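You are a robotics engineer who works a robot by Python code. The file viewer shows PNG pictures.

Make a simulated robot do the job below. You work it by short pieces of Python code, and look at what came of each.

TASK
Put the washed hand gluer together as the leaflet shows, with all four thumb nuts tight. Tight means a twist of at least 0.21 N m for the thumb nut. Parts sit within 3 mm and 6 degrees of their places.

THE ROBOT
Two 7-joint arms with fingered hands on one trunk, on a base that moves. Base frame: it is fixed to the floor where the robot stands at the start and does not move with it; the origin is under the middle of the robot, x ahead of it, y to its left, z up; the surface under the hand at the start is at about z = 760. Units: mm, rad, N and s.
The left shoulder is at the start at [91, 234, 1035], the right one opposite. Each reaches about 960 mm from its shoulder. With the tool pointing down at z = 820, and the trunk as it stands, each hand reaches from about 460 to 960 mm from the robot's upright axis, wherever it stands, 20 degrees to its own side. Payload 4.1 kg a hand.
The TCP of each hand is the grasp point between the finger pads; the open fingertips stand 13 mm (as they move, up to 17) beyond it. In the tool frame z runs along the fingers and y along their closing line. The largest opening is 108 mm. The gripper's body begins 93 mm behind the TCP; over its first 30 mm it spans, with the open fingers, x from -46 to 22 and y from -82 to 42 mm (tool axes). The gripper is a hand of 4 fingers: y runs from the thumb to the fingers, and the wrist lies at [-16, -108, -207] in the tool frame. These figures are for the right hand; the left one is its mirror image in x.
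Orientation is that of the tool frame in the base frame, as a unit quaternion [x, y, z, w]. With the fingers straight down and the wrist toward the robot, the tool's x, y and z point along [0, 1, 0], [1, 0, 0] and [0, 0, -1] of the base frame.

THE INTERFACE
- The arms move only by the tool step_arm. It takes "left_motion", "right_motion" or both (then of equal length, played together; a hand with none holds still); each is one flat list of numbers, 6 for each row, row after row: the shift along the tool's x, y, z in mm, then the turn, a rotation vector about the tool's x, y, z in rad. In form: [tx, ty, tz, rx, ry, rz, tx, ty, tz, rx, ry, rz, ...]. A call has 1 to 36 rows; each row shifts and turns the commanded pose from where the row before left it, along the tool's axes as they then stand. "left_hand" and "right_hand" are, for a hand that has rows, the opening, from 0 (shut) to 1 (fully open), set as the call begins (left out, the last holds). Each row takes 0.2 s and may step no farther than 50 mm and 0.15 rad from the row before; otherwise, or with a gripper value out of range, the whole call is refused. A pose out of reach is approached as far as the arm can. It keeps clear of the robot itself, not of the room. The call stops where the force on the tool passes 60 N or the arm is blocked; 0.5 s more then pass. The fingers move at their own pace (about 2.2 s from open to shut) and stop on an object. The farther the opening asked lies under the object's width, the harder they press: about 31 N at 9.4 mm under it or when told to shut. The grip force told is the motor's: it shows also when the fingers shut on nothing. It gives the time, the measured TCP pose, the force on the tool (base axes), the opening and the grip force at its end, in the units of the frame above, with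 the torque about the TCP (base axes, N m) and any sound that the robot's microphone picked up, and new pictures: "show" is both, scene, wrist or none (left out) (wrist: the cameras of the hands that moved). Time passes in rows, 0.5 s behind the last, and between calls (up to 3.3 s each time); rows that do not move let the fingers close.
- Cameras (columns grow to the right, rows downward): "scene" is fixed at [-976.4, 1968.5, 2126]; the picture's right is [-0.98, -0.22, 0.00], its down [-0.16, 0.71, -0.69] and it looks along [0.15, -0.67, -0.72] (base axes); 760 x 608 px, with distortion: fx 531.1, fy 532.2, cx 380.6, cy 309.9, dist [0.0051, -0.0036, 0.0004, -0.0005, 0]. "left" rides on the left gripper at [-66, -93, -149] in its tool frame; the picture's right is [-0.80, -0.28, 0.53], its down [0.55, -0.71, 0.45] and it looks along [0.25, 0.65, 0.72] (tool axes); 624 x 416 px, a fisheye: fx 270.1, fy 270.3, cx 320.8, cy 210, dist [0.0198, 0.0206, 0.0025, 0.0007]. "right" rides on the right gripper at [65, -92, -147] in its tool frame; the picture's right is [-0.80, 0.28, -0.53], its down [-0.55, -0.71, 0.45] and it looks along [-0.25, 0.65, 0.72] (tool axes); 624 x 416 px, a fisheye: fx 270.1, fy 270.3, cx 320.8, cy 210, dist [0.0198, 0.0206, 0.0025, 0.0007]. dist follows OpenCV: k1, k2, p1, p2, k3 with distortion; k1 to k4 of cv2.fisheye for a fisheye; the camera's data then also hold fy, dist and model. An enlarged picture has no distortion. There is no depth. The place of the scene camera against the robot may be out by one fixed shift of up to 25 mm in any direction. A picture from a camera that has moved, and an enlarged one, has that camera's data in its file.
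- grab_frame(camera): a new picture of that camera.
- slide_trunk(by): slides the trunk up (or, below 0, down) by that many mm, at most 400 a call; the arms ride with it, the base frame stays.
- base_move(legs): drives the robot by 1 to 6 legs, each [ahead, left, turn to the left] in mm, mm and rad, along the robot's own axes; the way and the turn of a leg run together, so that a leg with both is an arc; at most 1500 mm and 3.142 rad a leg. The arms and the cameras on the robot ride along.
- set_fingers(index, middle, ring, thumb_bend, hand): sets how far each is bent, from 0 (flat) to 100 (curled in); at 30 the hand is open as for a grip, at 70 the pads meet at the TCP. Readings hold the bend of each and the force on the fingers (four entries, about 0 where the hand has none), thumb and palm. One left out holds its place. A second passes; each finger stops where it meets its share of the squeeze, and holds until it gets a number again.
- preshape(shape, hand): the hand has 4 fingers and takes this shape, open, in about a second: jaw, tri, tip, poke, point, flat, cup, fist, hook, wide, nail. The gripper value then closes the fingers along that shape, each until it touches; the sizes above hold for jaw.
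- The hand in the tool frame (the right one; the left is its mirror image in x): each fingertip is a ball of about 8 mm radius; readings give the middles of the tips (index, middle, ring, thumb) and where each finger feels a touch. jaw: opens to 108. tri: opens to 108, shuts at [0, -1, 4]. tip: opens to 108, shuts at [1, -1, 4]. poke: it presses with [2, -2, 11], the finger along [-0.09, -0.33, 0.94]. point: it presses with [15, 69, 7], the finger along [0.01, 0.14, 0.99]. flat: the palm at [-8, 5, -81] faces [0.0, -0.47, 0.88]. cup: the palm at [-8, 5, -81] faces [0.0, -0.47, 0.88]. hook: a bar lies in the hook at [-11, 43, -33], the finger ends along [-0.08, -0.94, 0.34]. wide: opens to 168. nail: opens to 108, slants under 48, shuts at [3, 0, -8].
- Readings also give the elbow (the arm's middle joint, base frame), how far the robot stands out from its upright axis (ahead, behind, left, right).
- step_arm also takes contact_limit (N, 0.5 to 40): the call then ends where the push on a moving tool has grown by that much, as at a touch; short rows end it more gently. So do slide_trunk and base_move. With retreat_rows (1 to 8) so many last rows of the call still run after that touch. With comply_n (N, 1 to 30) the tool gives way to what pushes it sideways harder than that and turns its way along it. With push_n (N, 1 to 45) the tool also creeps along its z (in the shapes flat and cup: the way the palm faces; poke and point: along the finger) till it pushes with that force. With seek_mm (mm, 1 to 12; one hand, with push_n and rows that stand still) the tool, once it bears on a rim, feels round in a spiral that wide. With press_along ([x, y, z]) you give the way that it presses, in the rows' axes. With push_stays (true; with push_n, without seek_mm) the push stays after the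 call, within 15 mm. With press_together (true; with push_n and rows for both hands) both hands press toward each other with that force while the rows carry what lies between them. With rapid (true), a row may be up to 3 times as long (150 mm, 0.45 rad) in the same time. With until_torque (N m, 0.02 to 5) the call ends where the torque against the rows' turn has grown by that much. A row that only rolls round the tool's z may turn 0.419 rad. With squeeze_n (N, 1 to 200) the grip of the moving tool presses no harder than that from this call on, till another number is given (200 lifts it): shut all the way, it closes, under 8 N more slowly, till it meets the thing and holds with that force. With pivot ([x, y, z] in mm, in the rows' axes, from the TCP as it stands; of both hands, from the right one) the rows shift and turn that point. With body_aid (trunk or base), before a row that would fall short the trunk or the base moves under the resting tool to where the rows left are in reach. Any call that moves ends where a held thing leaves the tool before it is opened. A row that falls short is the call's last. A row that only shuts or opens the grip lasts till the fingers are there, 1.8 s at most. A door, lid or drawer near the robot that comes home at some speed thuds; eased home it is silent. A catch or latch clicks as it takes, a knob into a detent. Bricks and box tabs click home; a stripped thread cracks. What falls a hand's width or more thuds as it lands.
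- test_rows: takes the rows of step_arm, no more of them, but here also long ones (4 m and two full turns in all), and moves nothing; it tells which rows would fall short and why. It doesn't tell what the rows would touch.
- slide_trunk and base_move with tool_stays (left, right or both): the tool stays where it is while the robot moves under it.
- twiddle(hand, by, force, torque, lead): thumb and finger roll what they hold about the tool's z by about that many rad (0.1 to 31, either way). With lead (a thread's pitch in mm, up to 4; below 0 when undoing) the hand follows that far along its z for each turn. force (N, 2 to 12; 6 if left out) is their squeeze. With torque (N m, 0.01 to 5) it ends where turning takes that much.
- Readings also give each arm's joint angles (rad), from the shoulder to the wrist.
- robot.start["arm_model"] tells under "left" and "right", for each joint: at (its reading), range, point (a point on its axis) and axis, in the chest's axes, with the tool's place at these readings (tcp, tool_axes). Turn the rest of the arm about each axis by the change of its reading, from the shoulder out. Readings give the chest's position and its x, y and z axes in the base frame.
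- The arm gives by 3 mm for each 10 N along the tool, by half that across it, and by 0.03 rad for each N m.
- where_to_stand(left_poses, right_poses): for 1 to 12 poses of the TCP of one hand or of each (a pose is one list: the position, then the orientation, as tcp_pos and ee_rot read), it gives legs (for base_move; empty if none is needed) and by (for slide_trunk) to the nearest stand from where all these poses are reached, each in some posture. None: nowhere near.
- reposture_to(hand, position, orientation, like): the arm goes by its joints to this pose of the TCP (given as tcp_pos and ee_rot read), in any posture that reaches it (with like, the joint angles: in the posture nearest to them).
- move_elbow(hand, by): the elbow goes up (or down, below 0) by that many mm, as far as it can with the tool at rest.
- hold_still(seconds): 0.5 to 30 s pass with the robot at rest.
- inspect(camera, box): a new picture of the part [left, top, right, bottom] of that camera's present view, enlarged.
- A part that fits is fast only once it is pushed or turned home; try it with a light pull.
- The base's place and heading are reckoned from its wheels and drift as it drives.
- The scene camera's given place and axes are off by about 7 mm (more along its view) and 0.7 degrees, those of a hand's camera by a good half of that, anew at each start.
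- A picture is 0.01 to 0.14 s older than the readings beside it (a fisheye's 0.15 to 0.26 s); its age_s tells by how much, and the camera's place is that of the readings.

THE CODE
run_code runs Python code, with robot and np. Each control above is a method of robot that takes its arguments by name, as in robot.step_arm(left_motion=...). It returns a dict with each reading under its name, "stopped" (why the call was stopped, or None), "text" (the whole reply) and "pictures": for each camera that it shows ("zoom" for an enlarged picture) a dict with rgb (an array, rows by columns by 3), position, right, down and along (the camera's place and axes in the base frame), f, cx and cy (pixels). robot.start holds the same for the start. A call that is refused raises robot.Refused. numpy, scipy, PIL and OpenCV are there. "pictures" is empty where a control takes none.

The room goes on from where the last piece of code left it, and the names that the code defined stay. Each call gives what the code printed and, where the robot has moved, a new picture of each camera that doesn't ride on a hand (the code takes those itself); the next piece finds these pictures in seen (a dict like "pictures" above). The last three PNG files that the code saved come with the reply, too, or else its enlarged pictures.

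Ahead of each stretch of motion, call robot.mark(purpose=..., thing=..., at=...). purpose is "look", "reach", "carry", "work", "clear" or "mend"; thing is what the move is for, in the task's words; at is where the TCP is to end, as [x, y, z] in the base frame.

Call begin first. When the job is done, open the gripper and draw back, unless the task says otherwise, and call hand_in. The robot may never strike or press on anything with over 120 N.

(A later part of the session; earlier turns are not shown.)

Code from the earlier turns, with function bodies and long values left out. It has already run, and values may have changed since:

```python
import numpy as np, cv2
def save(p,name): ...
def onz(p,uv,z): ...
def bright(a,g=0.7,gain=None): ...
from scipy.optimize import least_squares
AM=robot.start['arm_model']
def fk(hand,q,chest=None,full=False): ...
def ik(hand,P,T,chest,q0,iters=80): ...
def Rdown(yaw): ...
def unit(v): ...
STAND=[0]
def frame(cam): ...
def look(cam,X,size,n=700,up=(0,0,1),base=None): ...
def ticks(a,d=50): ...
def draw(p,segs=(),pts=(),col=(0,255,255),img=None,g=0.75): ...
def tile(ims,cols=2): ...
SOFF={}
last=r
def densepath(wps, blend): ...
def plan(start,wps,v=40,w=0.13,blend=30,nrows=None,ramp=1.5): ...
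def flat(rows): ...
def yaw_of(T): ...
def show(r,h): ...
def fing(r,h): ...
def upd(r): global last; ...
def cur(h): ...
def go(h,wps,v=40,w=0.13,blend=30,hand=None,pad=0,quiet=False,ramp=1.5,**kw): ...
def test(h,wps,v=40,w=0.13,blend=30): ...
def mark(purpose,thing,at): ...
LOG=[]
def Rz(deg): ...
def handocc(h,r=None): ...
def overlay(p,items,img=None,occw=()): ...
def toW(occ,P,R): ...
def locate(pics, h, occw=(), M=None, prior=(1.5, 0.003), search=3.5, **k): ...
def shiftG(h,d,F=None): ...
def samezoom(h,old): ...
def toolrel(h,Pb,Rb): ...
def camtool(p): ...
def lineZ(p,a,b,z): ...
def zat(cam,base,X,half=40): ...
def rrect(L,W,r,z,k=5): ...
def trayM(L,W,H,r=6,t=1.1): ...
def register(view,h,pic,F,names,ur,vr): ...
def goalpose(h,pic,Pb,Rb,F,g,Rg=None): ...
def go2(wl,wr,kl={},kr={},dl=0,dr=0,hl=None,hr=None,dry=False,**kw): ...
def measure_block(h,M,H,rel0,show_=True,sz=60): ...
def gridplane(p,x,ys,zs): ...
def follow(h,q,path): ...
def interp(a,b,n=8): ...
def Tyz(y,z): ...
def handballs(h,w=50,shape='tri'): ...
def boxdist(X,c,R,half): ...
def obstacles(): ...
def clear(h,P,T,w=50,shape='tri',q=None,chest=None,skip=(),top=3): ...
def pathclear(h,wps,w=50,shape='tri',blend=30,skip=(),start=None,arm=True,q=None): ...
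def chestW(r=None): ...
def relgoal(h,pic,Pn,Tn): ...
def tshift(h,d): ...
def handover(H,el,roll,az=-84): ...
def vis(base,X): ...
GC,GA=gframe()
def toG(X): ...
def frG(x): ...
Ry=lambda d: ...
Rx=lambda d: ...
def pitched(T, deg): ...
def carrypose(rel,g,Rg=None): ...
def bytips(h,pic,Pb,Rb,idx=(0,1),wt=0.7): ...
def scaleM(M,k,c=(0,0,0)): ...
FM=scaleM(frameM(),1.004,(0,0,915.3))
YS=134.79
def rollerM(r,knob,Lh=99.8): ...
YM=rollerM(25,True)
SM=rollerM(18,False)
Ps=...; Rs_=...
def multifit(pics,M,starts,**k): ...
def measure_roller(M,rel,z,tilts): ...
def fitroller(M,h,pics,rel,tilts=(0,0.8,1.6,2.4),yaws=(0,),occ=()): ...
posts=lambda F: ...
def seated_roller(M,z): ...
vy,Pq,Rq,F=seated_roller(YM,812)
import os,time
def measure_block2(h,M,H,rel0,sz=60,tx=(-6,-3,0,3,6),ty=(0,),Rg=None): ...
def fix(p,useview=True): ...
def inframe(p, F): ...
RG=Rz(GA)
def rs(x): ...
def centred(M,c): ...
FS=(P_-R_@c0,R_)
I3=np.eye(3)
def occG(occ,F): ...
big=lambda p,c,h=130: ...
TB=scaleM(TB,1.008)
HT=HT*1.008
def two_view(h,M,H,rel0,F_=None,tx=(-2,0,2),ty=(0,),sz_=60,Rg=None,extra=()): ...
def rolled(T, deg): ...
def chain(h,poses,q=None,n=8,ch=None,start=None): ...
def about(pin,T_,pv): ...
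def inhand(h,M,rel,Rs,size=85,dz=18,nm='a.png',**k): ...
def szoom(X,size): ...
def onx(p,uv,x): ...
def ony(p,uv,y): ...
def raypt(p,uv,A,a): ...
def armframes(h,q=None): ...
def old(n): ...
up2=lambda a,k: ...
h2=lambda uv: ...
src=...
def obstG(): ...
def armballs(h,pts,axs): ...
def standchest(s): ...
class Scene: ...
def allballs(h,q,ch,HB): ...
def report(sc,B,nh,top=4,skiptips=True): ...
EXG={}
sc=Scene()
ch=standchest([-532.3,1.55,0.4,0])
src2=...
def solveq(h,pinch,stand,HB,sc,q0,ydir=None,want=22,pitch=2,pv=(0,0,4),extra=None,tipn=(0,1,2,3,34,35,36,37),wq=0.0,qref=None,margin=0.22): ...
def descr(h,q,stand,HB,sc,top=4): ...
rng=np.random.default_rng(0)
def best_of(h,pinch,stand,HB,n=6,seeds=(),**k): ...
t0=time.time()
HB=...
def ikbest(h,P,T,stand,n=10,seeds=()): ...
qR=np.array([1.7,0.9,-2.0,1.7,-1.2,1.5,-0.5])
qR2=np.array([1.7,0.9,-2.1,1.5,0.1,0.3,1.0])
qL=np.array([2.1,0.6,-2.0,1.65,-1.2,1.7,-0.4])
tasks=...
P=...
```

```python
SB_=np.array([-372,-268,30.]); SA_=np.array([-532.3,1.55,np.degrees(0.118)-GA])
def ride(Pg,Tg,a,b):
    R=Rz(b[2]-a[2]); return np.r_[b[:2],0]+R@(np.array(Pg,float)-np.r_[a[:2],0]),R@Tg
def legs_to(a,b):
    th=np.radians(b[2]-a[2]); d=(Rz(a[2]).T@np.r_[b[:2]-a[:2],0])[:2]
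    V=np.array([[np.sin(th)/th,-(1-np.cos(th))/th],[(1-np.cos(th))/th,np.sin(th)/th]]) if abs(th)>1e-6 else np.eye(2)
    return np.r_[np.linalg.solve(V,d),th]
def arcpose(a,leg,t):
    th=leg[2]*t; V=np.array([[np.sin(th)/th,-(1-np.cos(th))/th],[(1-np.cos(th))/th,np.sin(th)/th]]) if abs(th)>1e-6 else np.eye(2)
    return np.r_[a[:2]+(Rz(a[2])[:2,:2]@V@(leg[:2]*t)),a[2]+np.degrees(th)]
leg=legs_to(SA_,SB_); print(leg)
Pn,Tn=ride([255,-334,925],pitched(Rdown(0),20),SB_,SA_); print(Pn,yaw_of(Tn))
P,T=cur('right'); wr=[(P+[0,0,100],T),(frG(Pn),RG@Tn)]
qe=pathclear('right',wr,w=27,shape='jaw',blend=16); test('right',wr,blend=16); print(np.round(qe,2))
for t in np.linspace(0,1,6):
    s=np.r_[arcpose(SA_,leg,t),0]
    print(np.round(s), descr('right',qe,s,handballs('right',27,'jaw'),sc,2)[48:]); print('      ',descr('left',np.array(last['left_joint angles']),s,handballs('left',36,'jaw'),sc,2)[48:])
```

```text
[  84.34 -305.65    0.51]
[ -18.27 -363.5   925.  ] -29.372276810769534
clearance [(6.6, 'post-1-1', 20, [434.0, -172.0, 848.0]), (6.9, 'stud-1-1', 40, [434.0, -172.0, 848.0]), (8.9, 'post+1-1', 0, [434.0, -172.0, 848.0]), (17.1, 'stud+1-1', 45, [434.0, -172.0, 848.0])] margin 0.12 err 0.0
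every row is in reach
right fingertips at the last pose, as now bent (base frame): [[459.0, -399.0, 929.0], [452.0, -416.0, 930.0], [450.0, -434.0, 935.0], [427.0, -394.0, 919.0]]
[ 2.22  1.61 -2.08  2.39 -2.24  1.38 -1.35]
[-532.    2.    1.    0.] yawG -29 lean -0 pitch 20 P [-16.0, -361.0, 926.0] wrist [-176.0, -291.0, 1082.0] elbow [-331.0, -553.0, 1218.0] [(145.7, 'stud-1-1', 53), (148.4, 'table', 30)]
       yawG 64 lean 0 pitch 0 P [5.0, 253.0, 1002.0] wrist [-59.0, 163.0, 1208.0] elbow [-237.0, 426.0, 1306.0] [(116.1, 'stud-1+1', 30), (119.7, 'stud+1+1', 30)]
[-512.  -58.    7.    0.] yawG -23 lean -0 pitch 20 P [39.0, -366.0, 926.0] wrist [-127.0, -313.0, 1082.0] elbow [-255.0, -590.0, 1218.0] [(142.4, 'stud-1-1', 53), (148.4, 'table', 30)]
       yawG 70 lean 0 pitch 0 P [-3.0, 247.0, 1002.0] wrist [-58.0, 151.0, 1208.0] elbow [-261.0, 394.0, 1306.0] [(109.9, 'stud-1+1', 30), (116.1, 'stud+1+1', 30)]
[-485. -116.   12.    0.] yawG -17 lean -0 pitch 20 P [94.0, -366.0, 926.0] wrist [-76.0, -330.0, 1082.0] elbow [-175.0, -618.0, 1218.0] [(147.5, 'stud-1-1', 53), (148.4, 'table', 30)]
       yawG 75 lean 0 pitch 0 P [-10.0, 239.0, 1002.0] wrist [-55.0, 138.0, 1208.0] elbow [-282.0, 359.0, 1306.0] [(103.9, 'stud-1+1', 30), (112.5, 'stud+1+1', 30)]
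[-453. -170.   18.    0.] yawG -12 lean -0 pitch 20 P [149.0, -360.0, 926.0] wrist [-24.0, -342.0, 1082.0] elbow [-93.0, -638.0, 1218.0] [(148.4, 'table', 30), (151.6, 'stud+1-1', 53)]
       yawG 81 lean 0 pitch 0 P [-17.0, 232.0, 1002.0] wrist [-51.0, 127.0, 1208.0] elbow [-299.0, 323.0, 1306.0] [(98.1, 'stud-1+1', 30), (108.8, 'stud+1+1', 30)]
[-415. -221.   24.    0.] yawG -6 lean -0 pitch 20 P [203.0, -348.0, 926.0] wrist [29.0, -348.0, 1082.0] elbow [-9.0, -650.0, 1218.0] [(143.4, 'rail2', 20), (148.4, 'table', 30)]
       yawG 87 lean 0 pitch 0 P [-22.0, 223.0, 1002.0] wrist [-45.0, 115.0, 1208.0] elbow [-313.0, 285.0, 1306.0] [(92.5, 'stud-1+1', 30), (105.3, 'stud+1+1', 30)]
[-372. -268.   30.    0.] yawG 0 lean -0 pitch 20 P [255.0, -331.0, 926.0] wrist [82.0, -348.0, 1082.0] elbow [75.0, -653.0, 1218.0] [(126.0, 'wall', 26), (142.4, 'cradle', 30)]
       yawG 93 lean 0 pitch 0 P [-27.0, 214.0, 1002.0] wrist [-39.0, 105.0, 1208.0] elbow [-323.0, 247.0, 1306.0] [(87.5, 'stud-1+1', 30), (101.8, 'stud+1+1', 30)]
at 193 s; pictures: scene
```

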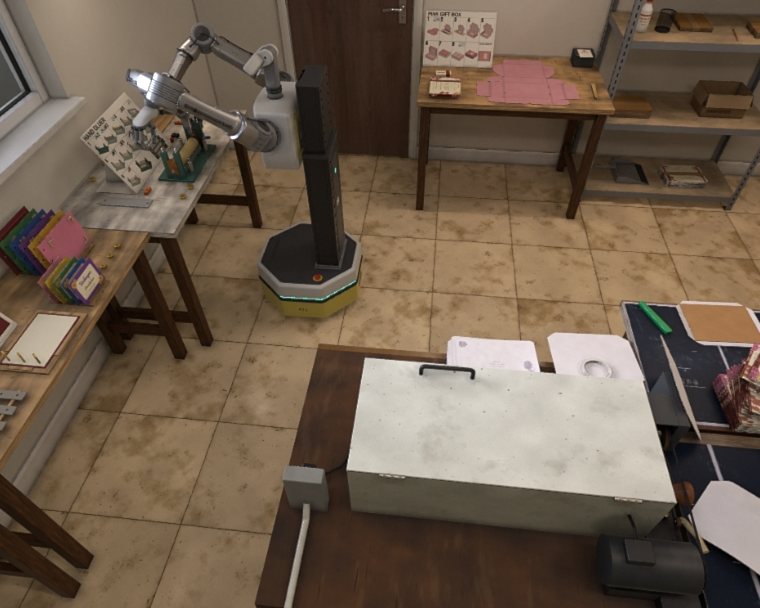

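```python
S0G=inframe(frame('scene'),FS)
print('door wall foot',onz(S0G,(300,152),-4.5),onz(S0G,(405,157),-4.5),onz(S0G,(540,166),-4.5))
Pn,Tn=ride([285,-334,925],pitched(Rdown(0),20),SB_,SA_)
P,T=cur('right'); wr=[(P+[0,0,100],T),(frG(Pn),RG@Tn)]
rows=np.vstack([np.zeros((2,6)),plan(cur('right'),wr,v=32,blend=16,ramp=2.2)]); print(len(rows))
mark('clear','tall brown block',wr[-1][0])
r=upd(robot.step_arm(right_motion=flat(rows),right_hand=0.26)); show(r,'right'); fing(r,'right')
sG=inframe(szoom(frG([0,-135,845]),150),FS); sG2=inframe(szoom(frG([0,135,845]),150),FS)
save(tile([overlay(sG,[(TB,np.array([0,-YS,812+HT]),I3)]),overlay(sG2,[(TB,np.array([0,YS,812+HT]),I3)])]),'a.png')
```

```text
door wall foot [ -133.74 -1429.77    -4.5 ] [ -935.67 -1435.09    -4.5 ] [-1927.53 -1406.46    -4.5 ]
16
t 198.4 right P [ 468.  -412.1  927.2] yaw -23.45 z-axis [0.314, -0.138, -0.939] w 28.9 grip 0.0 F [0.0, -0.1, 0.1] M [-0.01, 0.0, 0.02] | stopped: None
   > right joints allow a turn about the tool's z of: [5.061, -0.873]
   tips [[9.2, 21.9, 5.6], [-10.0, 21.9, 4.5], [-27.0, 23.0, -0.1], [-1.3, -22.2, 2.4]] ff [0.0, 0.1, 0.0, 0.0, 0.0, 0.1] bend [59.0, 60.0, 59.0, 59.0] q [2.255, 1.595, -2.161, 2.313, -2.26, 1.306, -1.374]
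at 198 s; pictures: scene, a.png
```

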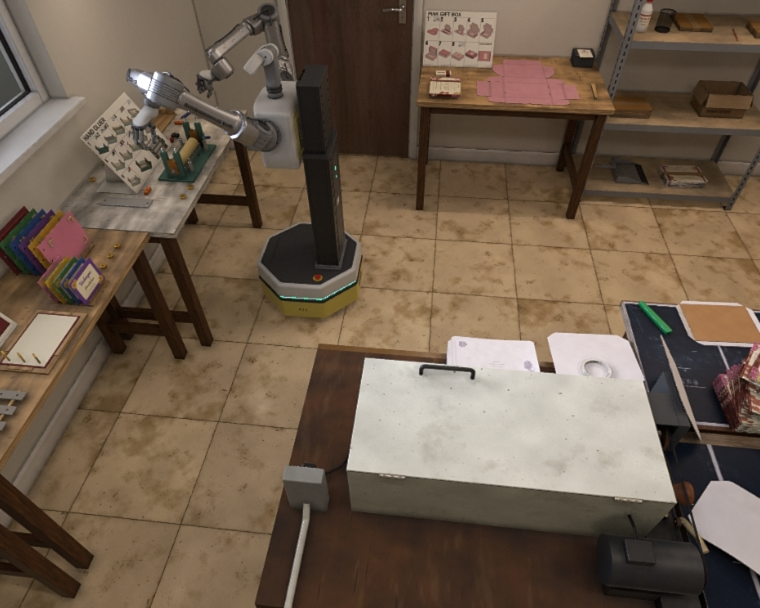

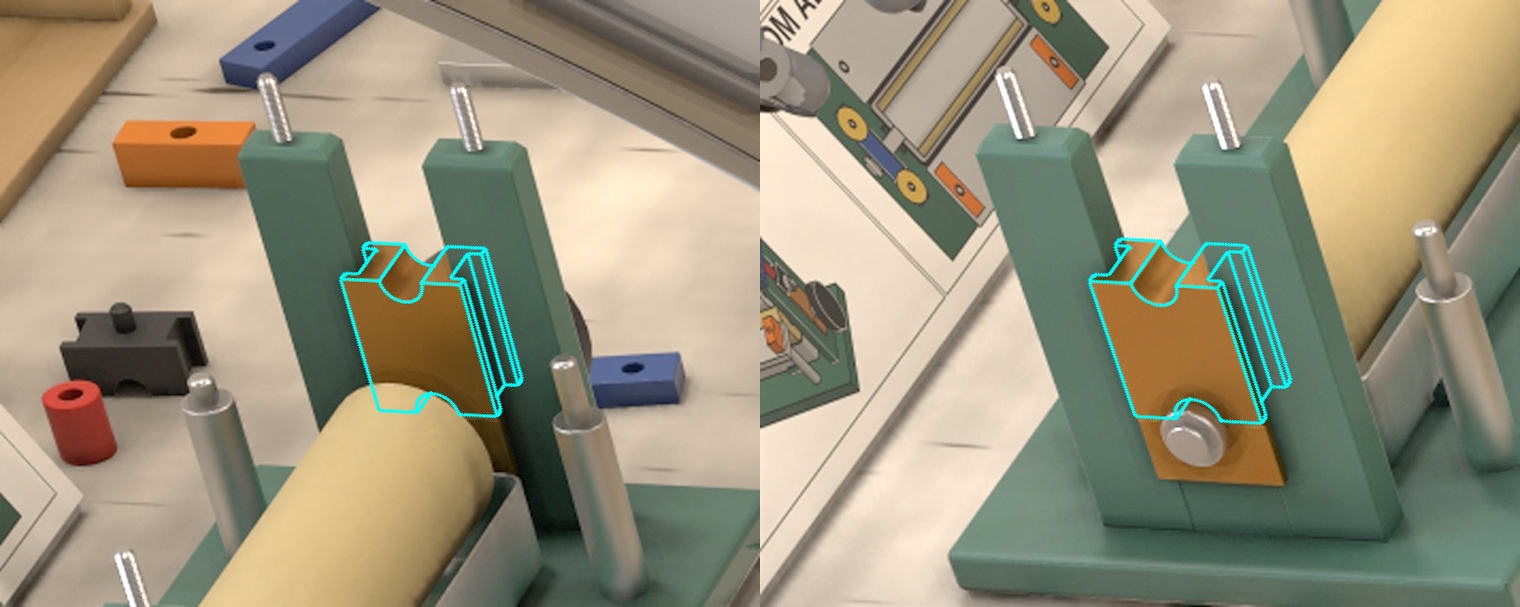

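```python
robot.mark(purpose='reach',thing='steel roller',at=[round(float(x),1) for x in frG([285,-334,925])])
r=upd(robot.base_move(legs=[[round(float(leg[0]),1),round(float(leg[1]),1),round(float(leg[2]),4)]]))
STAND[0]=2; SOFF[2]=np.zeros(3)
show(r,'right'); show(r,'left'); print(r['robot x, y, heading'],toG(np.r_[r['robot x, y, heading'][:2],0]),np.degrees(r['robot x, y, heading'][2])-GA,toG(cur('right')[0]),toG(cur('left')[0]))
pl=frame('left'); pr=frame('right')
up16=lambda p: cv2.resize(bright(p),None,fx=1.6,fy=1.6,interpolation=cv2.INTER_CUBIC)
save(up16(pl),'a.png'); save(up16(pr),'b.png')
```

```text
t 200.6 right P [ 740.5 -330.3  928.2] yaw 6.58 z-axis [0.342, 0.041, -0.939] w 28.9 grip 0.1 F [0.4, -0.3, 0.2] M [-0.02, -0.02, -0.02] | stopped: None
t 200.6 left P [ 372.5  179.5 1002.6] yaw 99.40 z-axis [0.002, 0.0, -1.0] w 36.1 grip 0.1 F [0.3, 0.4, 0.3] M [-0.02, 0.01, 0.01] | stopped: None
[80.5, -343.7, 0.636] [-369.96 -268.64   -4.53] 30.306936977007112 [ 287.7  -325.84  923.67] [-23.73 220.36 998.07]
at 201 s; pictures: scene, a.png, b.png
```

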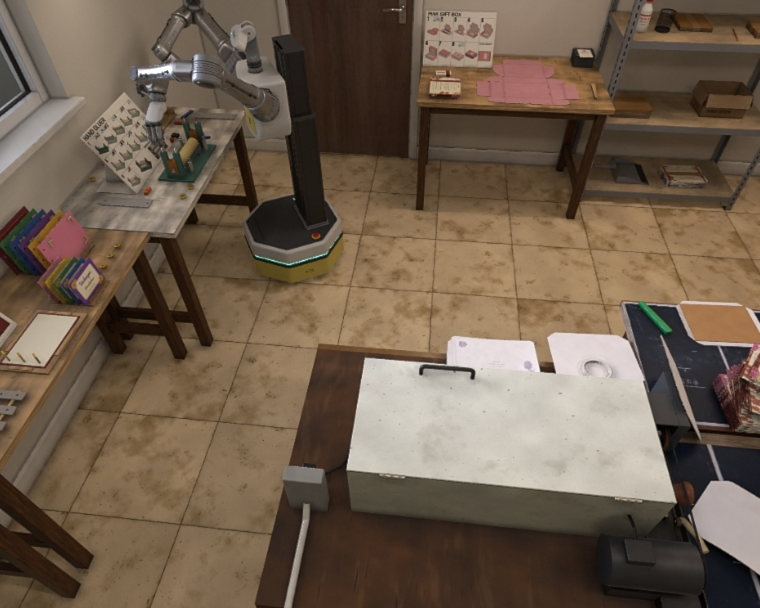

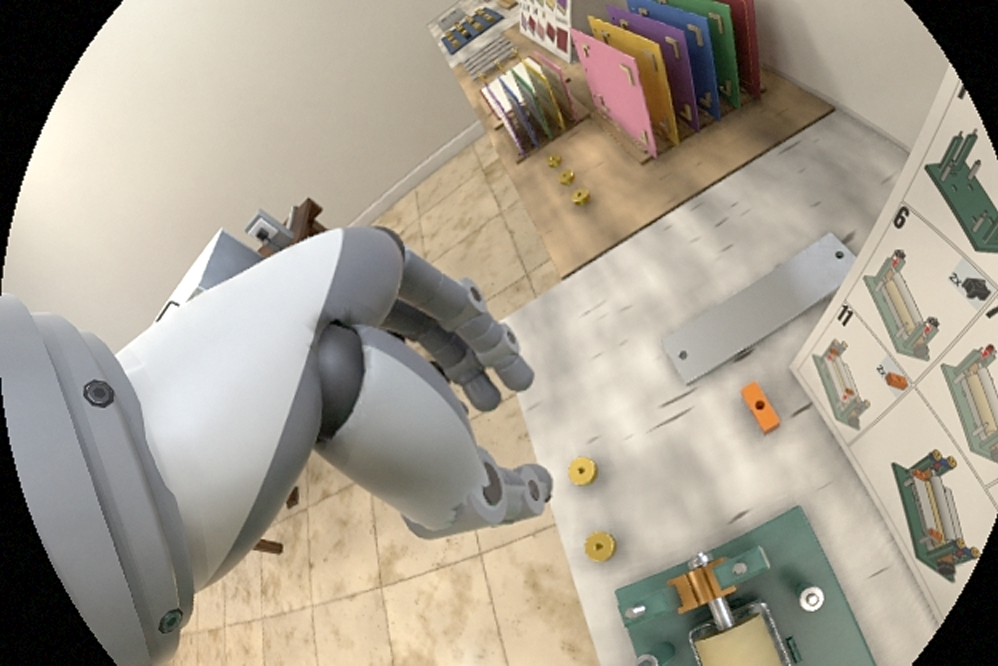

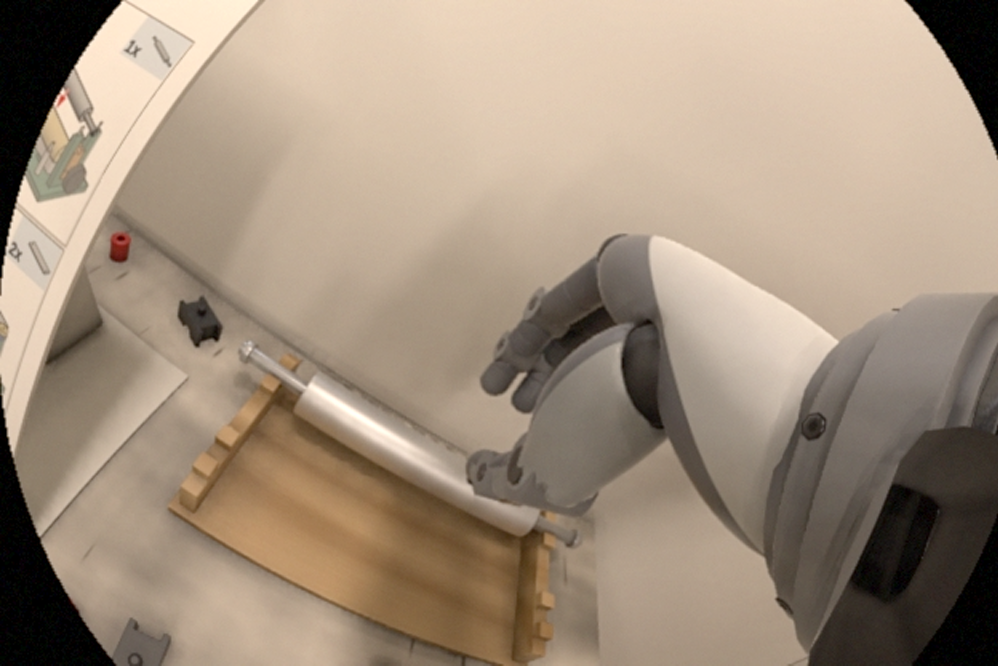

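```python
vl=[look('left',frG([0,135,860]),170,900,base=pl),look('left',frG([58,96,810]),110,700,base=pl)]
Fl=locate(vl,'left',occw=toW(YM['occ'],frG([0,0,811]),RG),prior=(4,0.004),search=10,depth=4)
cl=frG([0,135,860]); dl=Fl[0]+Fl[1]@[0,135,860]-cl; print('left sees the frame shifted by',dl)
vy=[look('right',frG([354.7,y,795]),130,700,base=pr) for y in (-205,-290,-460)]
Pq,Rq=multifit(vy,SM,[(Ps,Rs_)],prior=(4,[0.002,0.002,0.02]),search=10,depth=4,occw=handocc('right')[:4]); print('roller',Pq-Ps,toG(Pq),np.degrees(np.arctan2(-Rq[0,1],Rq[1,1])))
vf=look('right',frG([330,-152,759]),60,700,base=pr)
save(tile([cv2.resize(overlay(vl[0],[(FM,)+Fl]),(700,700))]+[overlay(p,[(SM,Pq,Rq)]) for p in (vy[0],vy[2])]+[ticks(draw(vf,pts=[frG([329.8,-152,759])]))]),'a.png')
```

```text
Traceback (most recent call last):
  File "code156", line 2, in <module>
    Fl=locate(vl,'left',occw=toW(YM['occ'],frG([0,0,811]),RG),prior=(4,0.004),search=10,depth=4)
cv2.error: OpenCV(4.12.0) /io/opencv/modules/imgproc/src/imgwarp.cpp:1713: error: (-215:Assertion failed) dst.cols < SHRT_MAX && dst.rows < SHRT_MAX && src.cols < SHRT_MAX && src.rows < SHRT_MAX in function 'remap'
at 201 s; pictures: 820_zoom.png, 821_zoom.png
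```

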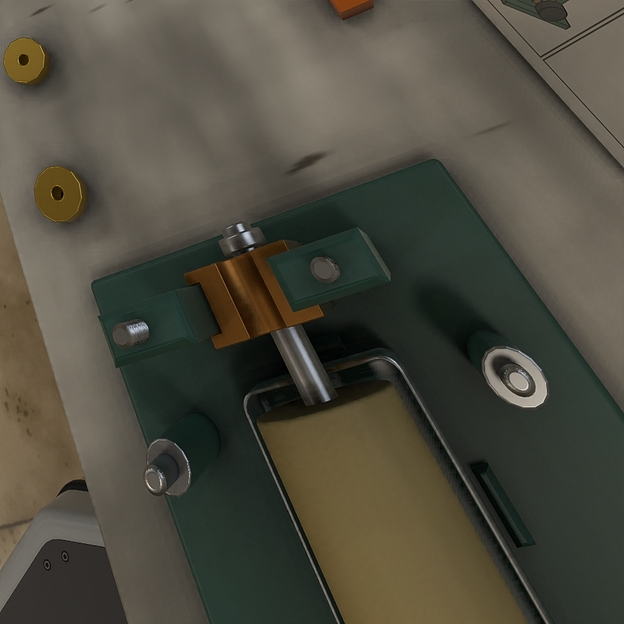

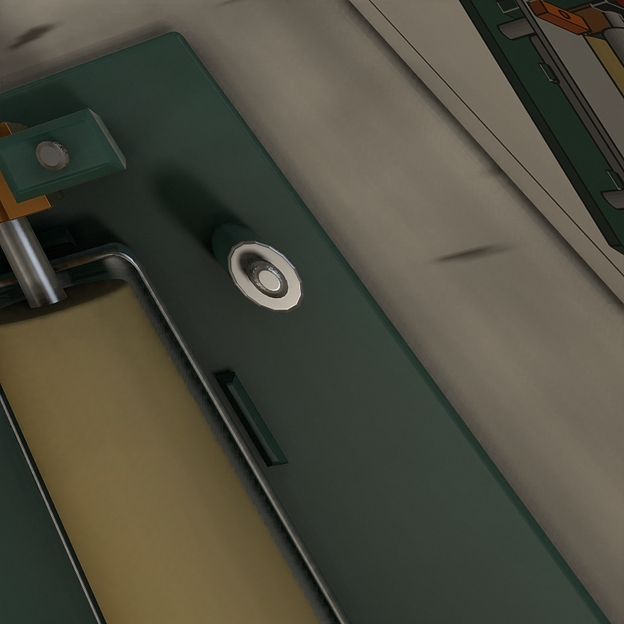

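```python
Fl=locate(vl,'left',occw=toW(YM['occ'],frG([0,0,811]),RG),prior=(4,0.004),search=10,depth=1)
cl=frG([0,135,860]); dl=Fl[0]+Fl[1]@[0,135,860]-cl; print('left sees the frame shifted by',dl)
vy=[look('right',frG([354.7,y,795]),130,700,base=pr) for y in (-205,-290,-460)]
Pq,Rq=multifit(vy,SM,[(Ps,Rs_)],prior=(4,[0.002,0.002,0.02]),search=10,depth=1,occw=handocc('right')[:4]); print('roller',Pq-Ps,toG(Pq),np.degrees(np.arctan2(-Rq[0,1],Rq[1,1])))
vf=look('right',frG([330,-152,759]),60,700,base=pr)
save(tile([cv2.resize(overlay(vl[0],[(FM,)+Fl]),(700,700))]+[overlay(p,[(SM,Pq,Rq)]) for p in (vy[0],vy[2])]+[ticks(draw(vf,pts=[frG([329.8,-152,759])]))]),'a.png')
```

```text
frame shift [0.15 0.3  0.62] sd [0.18 0.12 0.38] turn deg [-0.09 -0.08  0.2 ] sd [0.06 0.08 0.04] inl 338/534
left sees the frame shifted by [0.64 0.21 0.79]
best inliers 394/572
roller [2.69 1.38 0.49] [ 357.54 -333.05  795.8 ] 6.238564009544805
at 201 s; pictures: a.png
```

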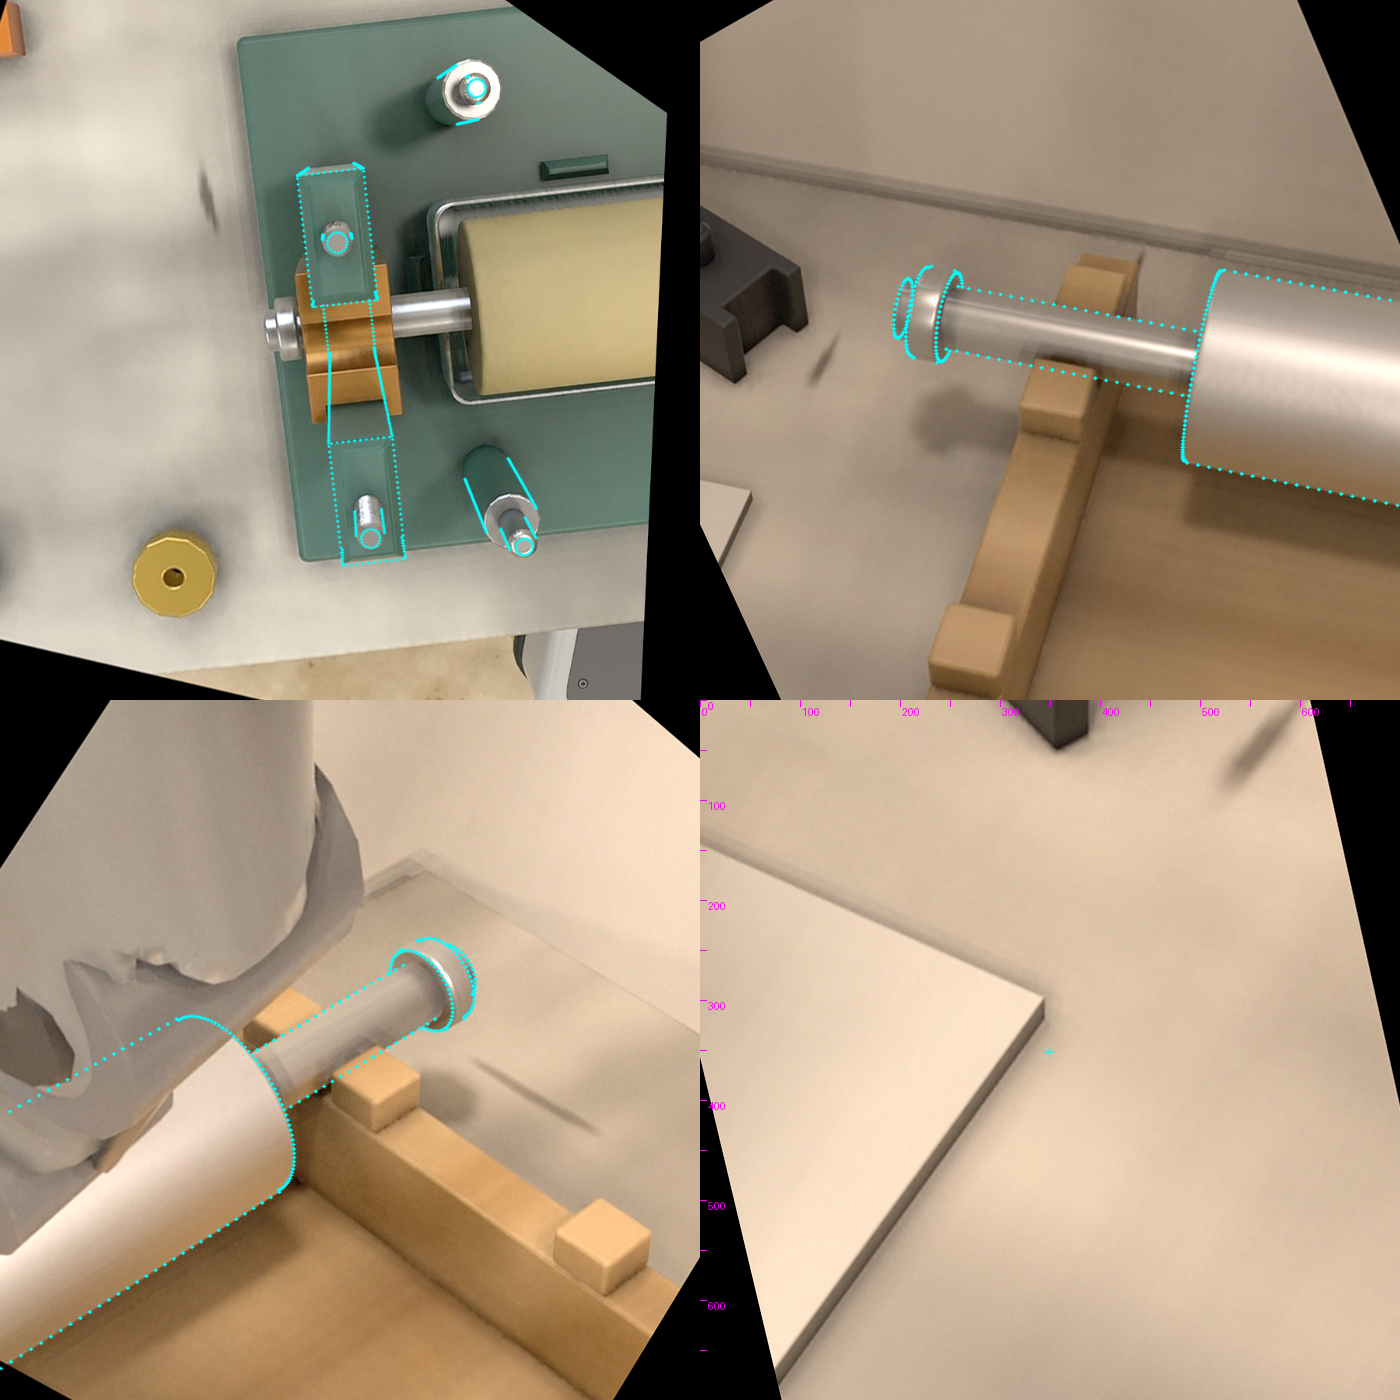

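```python
SOFF[2]=np.array([-1.1,-0.25,-0.0035])
for l in LOG:
    if 40<l['right_width']<55 and l['right_finger_force']>5: print(l['t'],l['right_tcp_pos'],l['right_width'],l['right_wrist_force'],l['right_moment'],l['right_finger forces'],l['right_fingertips'],l['right_touch'])
Pq,Rq=multifit(vy,SM,[(Ps,Rs_)],prior=(4,[0.002,0.002,0.02]),search=4,depth=2,occw=handocc('right')[:4]); print('roller',toG(Pq),np.degrees(np.arctan2(-Rq[0,1],Rq[1,1])))
def standnow():
    c,C=chestW(); g=toG(c); hd=np.degrees(np.arctan2(C[1,0],C[0,0]))-GA; return np.r_[g[:2]-Rz(hd)[:2,0]*4,hd,g[2]-1015.5]
def pathG(h,wps,w=50,shape='jaw',blend=30,skip=(),q=None,start=None,top=5,HB=None):
    Pd,Rd=densepath([cur(h) if start is None else start]+list(wps),blend); Rd=Rd.as_matrix(); best={}; sc_=Scene(skip); HB=handballs(h,w,shape) if HB is None else HB
    q=np.array(last[h+'_joint angles']) if q is None else q; c,C=chestW(); ch=(toG(c),RG.T@C); mm=9; em=0
    for i in list(range(0,len(Pd),3))+[len(Pd)-1]:
        P,T=toG(Pd[i]),RG.T@Rd[i]; q,e1,e2,m=ik(h,P,T,ch,q,iters=12); mm=min(mm,m); em=max(em,e1)
        B=allballs(h,q,ch,HB)[2]
        for d,n,j in report(sc_,B,len(HB),7):
            if n not in best or d<best[n][0]: best[n]=(d,n,j,np.round(P).astype(int).tolist())
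    print('clearance',sorted(best.values(),key=lambda t:t[0])[:top],'margin %.2f err %.1f'%(mm,em),np.round(q,2))
    return q
print(standnow())
```

```text
30.0 [474.8, -362.1, 782.9] 54.3 [-0.7, -0.2, 1.1] [0.02, 0.0, 0.04] [7.3, 4.6, 1.9, 0.0, 14.1, 0.1] [[8.6, 35.4, 4.7], [-9.9, 34.6, 3.9], [-27.0, 35.9, 0.8], [-3.3, -36.6, 3.1]] [[8.1, 29.9, 5.7], [-10.5, 30.1, 3.8], [-27.1, 30.3, 0.1], [-2.9, -30.4, 3.2]]
34.7 [420.9, -26.9, 807.6] 54.2 [0.2, 0.4, -2.5] [0.02, 0.0, -0.01] [8.0, 4.5, 2.0, 0.1, 14.5, 0.0] [[8.6, 34.1, 3.6], [-9.9, 35.5, 5.0], [-27.0, 35.9, 0.8], [-3.3, -36.6, 3.1]] [[8.7, 29.8, 3.4], [-10.1, 30.0, 4.8], [-27.2, 29.5, 1.7], [-2.9, -29.6, 2.5]]
36.4 [417.8, -28.9, 797.2] 53.8 [0.1, 0.4, -2.0] [0.0, 0.02, 0.02] [8.0, 4.7, 2.1, 0.1, 14.8, 0.0] [[9.1, 34.8, 4.3], [-9.9, 35.5, 5.0], [-27.0, 35.9, 0.8], [-3.3, -36.6, 3.1]] [[9.1, 30.0, 3.9], [-10.6, 30.3, 5.2], [-26.6, 30.2, 0.9], [-3.1, -29.5, 3.2]]
best inliers 395/572
roller [ 355.27 -334.42  795.78] 6.032315428153854
[-371.63 -264.67   29.99    2.77]
at 201 s; pictures: none, as the robot has not moved
```

```python
for l in LOG:
    if 100<l['t']<131 and l['right_finger_force']>5: print(l['t'],l['right_tcp_pos'],l['right_width'],l['right_wrist_force'],l['right_moment'],l['right_finger forces'],l['right_fingertips'],l['right_touch'])
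Tt=pitched(Rdown(6.05),15); g=Pq-Tt@[-2.5,0,-6]
wr=[(g+Tt@[0,0,-55],Tt),(g,Tt)]
pathG('right',wr,w=56,blend=30); test('right',wr)
```

```text
110.4 [727.3, -343.5, 799.6] 39.9 [0.1, -0.1, -0.6] [0.03, 0.0, 0.0] [16.1, 9.3, 4.2, 0.1, 28.4, 0.0] [[8.2, 28.9, 4.2], [-8.9, 29.3, 4.6], [-27.2, 29.9, 0.4], [-1.4, -30.4, 3.2]] [[8.3, 25.3, 3.4], [-9.3, 25.6, 3.8], [-27.3, 24.6, -0.5], [-3.0, -24.4, 1.9]]
113.2 [728.0, -343.5, 823.3] 38.4 [0.0, 0.3, -9.9] [0.11, 0.02, 0.0] [16.0, 9.0, 4.2, 0.0, 28.9, 0.0] [[8.8, 30.2, 3.6], [-9.2, 30.2, 4.9], [-27.0, 29.8, 1.2], [-1.4, -30.4, 3.2]] [[8.6, 24.9, 3.8], [-8.8, 24.3, 4.5], [-27.3, 25.1, -0.4], [-1.9, -25.4, 3.3]]
119.5 [419.7, -42.2, 844.1] 37.9 [-0.4, 0.3, -9.5] [0.11, 0.01, 0.01] [16.6, 8.9, 3.6, 0.0, 29.0, 0.0] [[9.5, 29.2, 4.3], [-10.3, 29.7, 5.4], [-27.6, 29.4, 0.1], [-1.4, -30.4, 3.2]] [[8.9, 25.4, 3.7], [-9.8, 25.1, 3.4], [-27.4, 24.0, 1.5], [-1.7, -24.3, 3.0]]
122.1 [420.0, -42.2, 818.8] 37.7 [0.5, -0.5, -9.4] [0.05, -0.01, 0.04] [17.6, 8.8, 4.1, 0.0, 29.7, 0.0] [[9.5, 29.2, 4.3], [-9.9, 29.8, 4.2], [-27.6, 29.4, 0.1], [-1.4, -30.4, 3.2]] [[8.9, 24.4, 4.6], [-10.3, 25.0, 4.1], [-26.6, 24.1, 0.8], [-1.6, -25.2, 2.6]]
123.6 [419.3, -40.5, 817.4] 37.7 [-0.3, -1.2, -0.8] [0.13, -0.19, -0.01] [24.6, 8.7, 4.0, 0.0, 30.0, 0.0] [[9.5, 29.2, 4.3], [-9.9, 29.8, 4.2], [-27.6, 29.4, 0.1], [-1.4, -30.4, 3.2]] [[9.1, 26.1, 6.0], [-10.1, 24.7, 4.7], [-27.3, 24.0, 0.6], [-2.1, -25.3, 3.1]]
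clearance [(4.8, 'cradle', 30, [357, -332, 790]), (10.8, 'table', 30, [357, -332, 790]), (14.6, 'wall', 6, [357, -332, 790]), (81.5, 'rail2', 20, [356, -332, 793]), (89.7, 'leaflet', 53, [355, -332, 798])] margin 0.20 err 0.0 [ 1.39  1.52 -1.54  2.06 -2.45  1.19 -1.46]
every row is in reach
right fingertips at the last pose, as now bent (base frame): [[835.0, -317.0, 795.0], [837.0, -336.0, 796.0], [839.0, -353.0, 800.0], [794.0, -332.0, 786.0]]
at 201 s; pictures: scene
```

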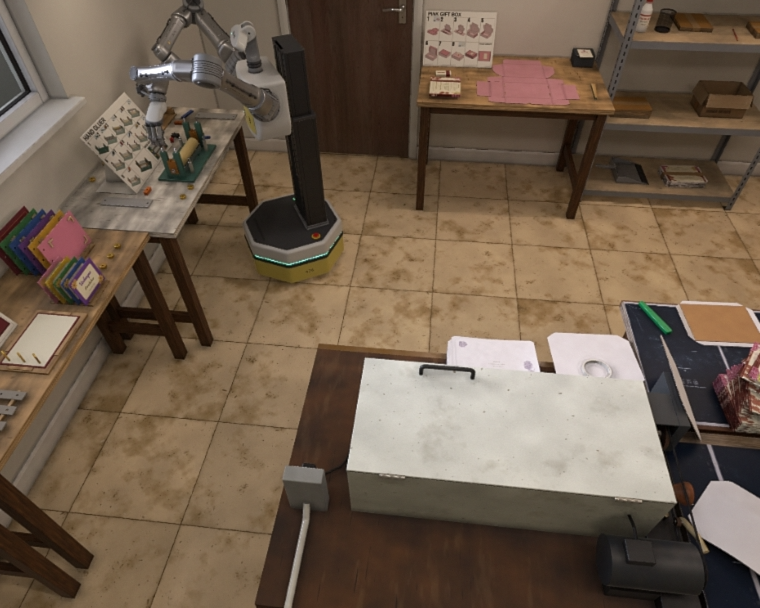

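```python
g=Pq-Tt@[-2.2,-0.3,-3]
wr=[(g+Tt@[0,0,-50],Tt),(g,Tt)]
mark('reach','steel roller',g)
r=go('right',wr,v=24,blend=25,hand=0.5,ramp=2.5,pad=1,squeeze_n=200); fing(r,'right')
b=frame('right'); vy=[look('right',frG([355,y,795]),110,700,base=b) for y in (-205,-270,-330)]
Pc,Tc=camtool(vy[0])
P2,R2=multifit(vy,SM,[(Pq,Rq)],prior=(3,[0.004,0.004,0.02]),search=4,depth=2,occw=handocc('right')[:4]); print('roller in tool',Tc.T@(P2-Pc),Tc.T@R2[:,1])
save(tile([overlay(p,[(SM,P2,R2)],occw=handocc('right')[:4]) for p in vy]+[cv2.resize(bright(b)[:,:416],(700,700))]),'a.png')
```

```text
t 202.9 right P [ 810.9 -330.2  798.6] yaw 6.19 z-axis [0.261, 0.026, -0.965] w 53.2 grip 0.0 F [0.2, 0.1, 0.0] M [0.01, -0.01, 0.02] | stopped: None
   > right joints allow a turn about the tool's z of: [5.061, -0.873]
   rows 10 err [ 1.44 -0.9   1.11] [-1.6 -3.9  2. ]
   tips [[9.8, 34.7, 4.0], [-9.9, 33.9, 3.8], [-27.1, 35.5, -0.7], [-3.0, -34.8, 3.4]] ff [0.0, 0.0, 0.0, 0.1, 0.0, 0.1] bend [50.0, 50.0, 50.0, 52.0] q [1.861, 1.447, -2.126, 2.068, -2.452, 1.073, -1.25]
best inliers 328/467
roller in tool [-3.25  0.46 -0.29] [ 1.   -0.   -0.01]
at 203 s; pictures: scene, a.png
```

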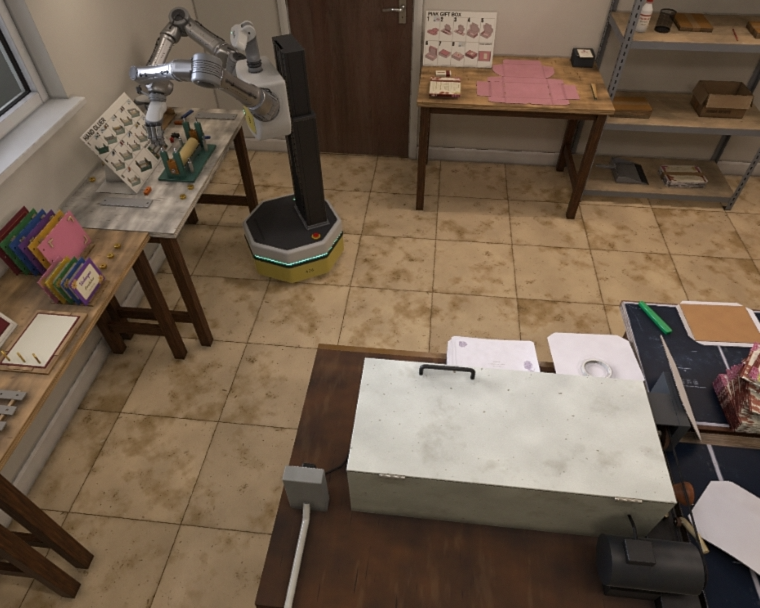

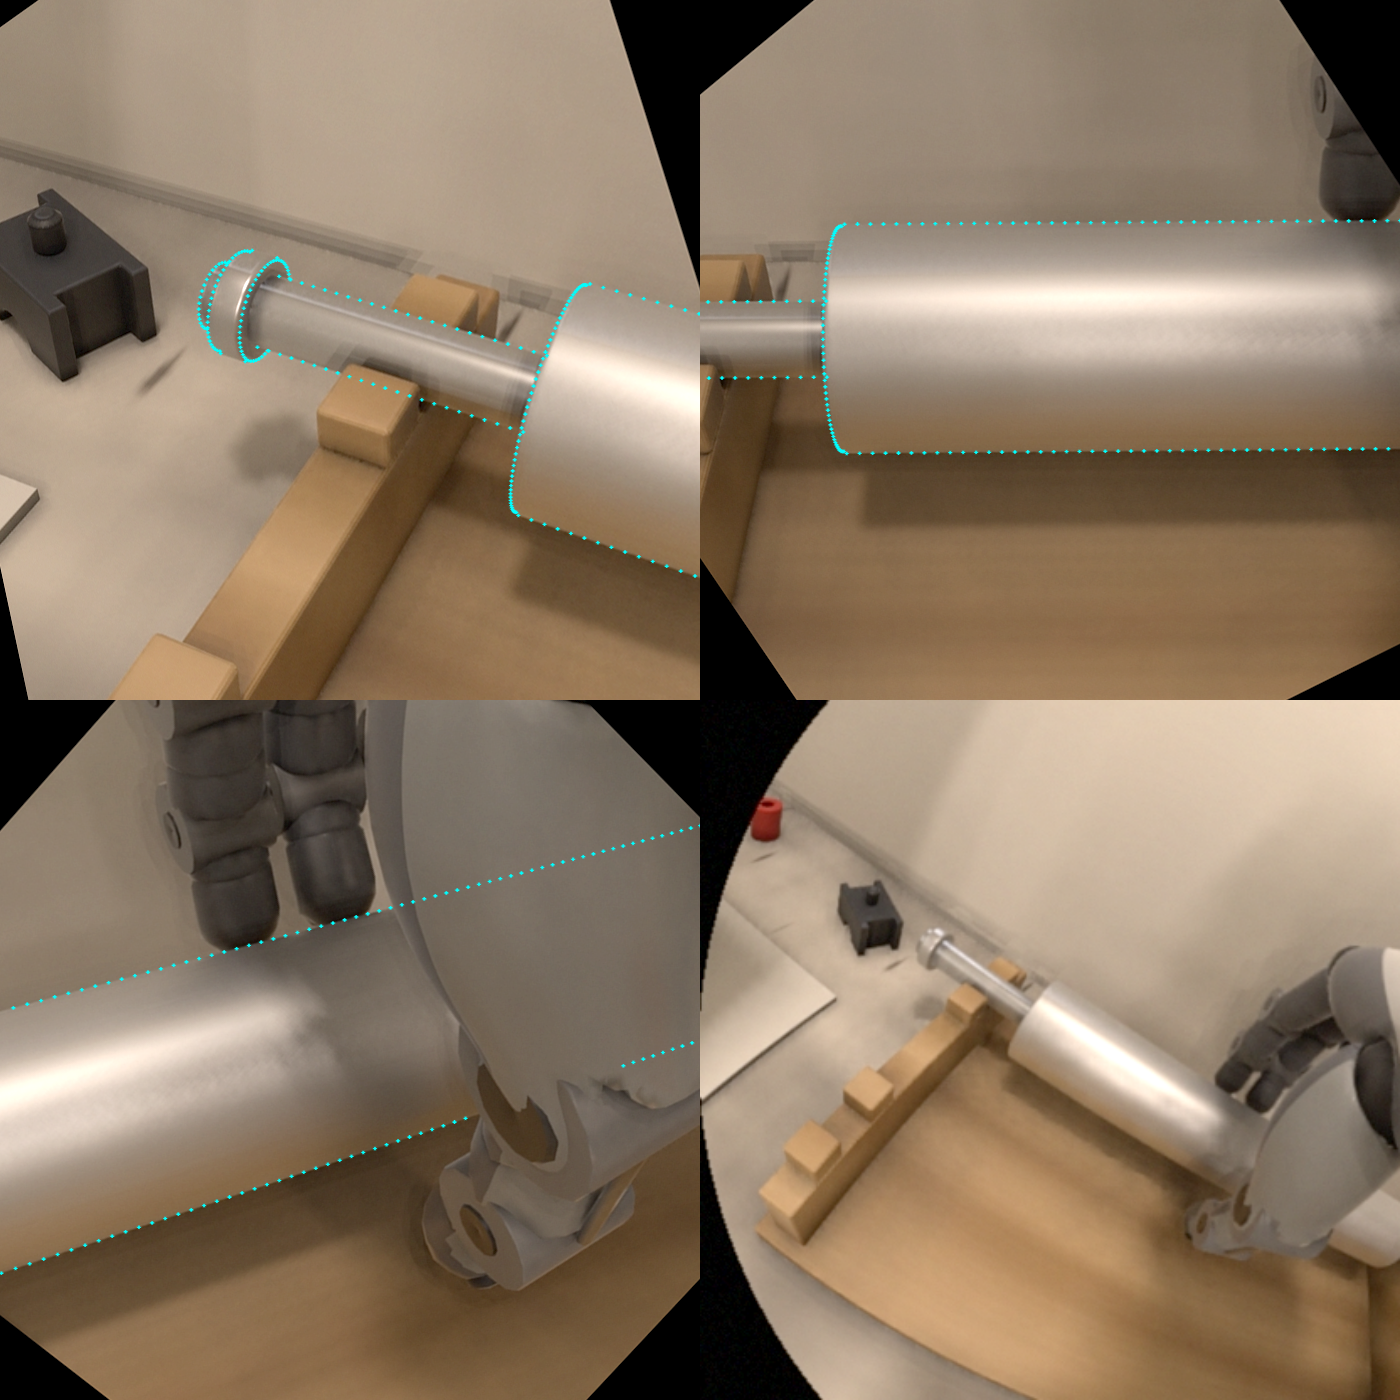

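```python
cap2v=[look('right',frG([375,-126,768]),70,900,base=b)]; spr2v=[look('right',frG([386,-14,768]),60,700,base=b)]
rows=np.vstack([[-0.7,0.2,1.3,0,0,0],[-0.7,0.2,1.3,0,0,0],np.zeros((5,6))])
r=upd(robot.step_arm(right_motion=flat(rows),right_hand=0.0,squeeze_n=200)); show(r,'right'); fing(r,'right'); print(r['right_touch'])
if r['right_finger_force']>20 and not r['stopped']:
    P,T=cur('right'); mark('carry','steel roller',frG([0,0,930]))
    r=go('right',[(P+[0,0,22],T)],v=7,pad=1); fing(r,'right')
    b=frame('right'); vy=[look('right',frG([355,y,815]),110,700,base=b) for y in (-205,-270,-330)]
    Pq,Rq=fitroller(SM,'right',vy,[-2,0,-2],tilts=(-2,-1,0,1,2))
    save(tile([overlay(p,[(SM,Pq,Rq)],occw=handocc('right')[:4]) for p in vy]+[cv2.resize(bright(cap2v[0]),(700,700))]),'a.png')
```

```text
t 205.4 right P [ 811.8 -331.3  793.9] yaw 6.45 z-axis [0.258, 0.027, -0.966] w 24.4 grip 30.9 F [-1.9, -0.8, -4.8] M [-0.04, -0.02, 0.1] | stopped: None
   > right joints allow a turn about the tool's z of: [5.061, -0.873]
   tips [[8.9, 18.8, 4.5], [-10.3, 20.6, 3.8], [-26.3, 21.5, 0.9], [-1.5, -21.6, 2.7]] ff [15.2, 7.2, 4.0, 0.1, 28.6, 0.0] bend [62.0, 61.0, 60.0, 59.0] q [1.852, 1.445, -2.126, 2.066, -2.461, 1.068, -1.248]
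[[7.4, 15.5, 2.4], [-10.5, 14.7, 1.3], [-27.3, 15.9, -1.1], [-1.4, -16.6, -1.1]]
t 207.9 right P [ 813.1 -331.8  816.2] yaw 5.87 z-axis [0.257, 0.024, -0.966] w 23.7 grip 31.5 F [0.0, 0.3, -6.7] M [0.03, 0.0, 0.01] | stopped: None
   > right joints allow a turn about the tool's z of: [5.061, -0.698]
   rows 6 err [ 1.3 -0.5  0.3] [ -0.2   1.6 -10.1]
   tips [[7.4, 19.1, 3.6], [-10.3, 20.6, 3.8], [-26.3, 21.5, 0.9], [-1.5, -21.6, 2.7]] ff [14.9, 6.8, 3.7, 0.0, 27.9, 0.1] bend [62.0, 61.0, 61.0, 59.0] q [1.918, 1.47, -2.14, 2.068, -2.398, 1.073, -1.299]
best inliers 304/452
roller in tool [-1.86  1.23 -4.33] [0.999, 0.019, -0.029]
at 208 s; pictures: scene, a.png
```

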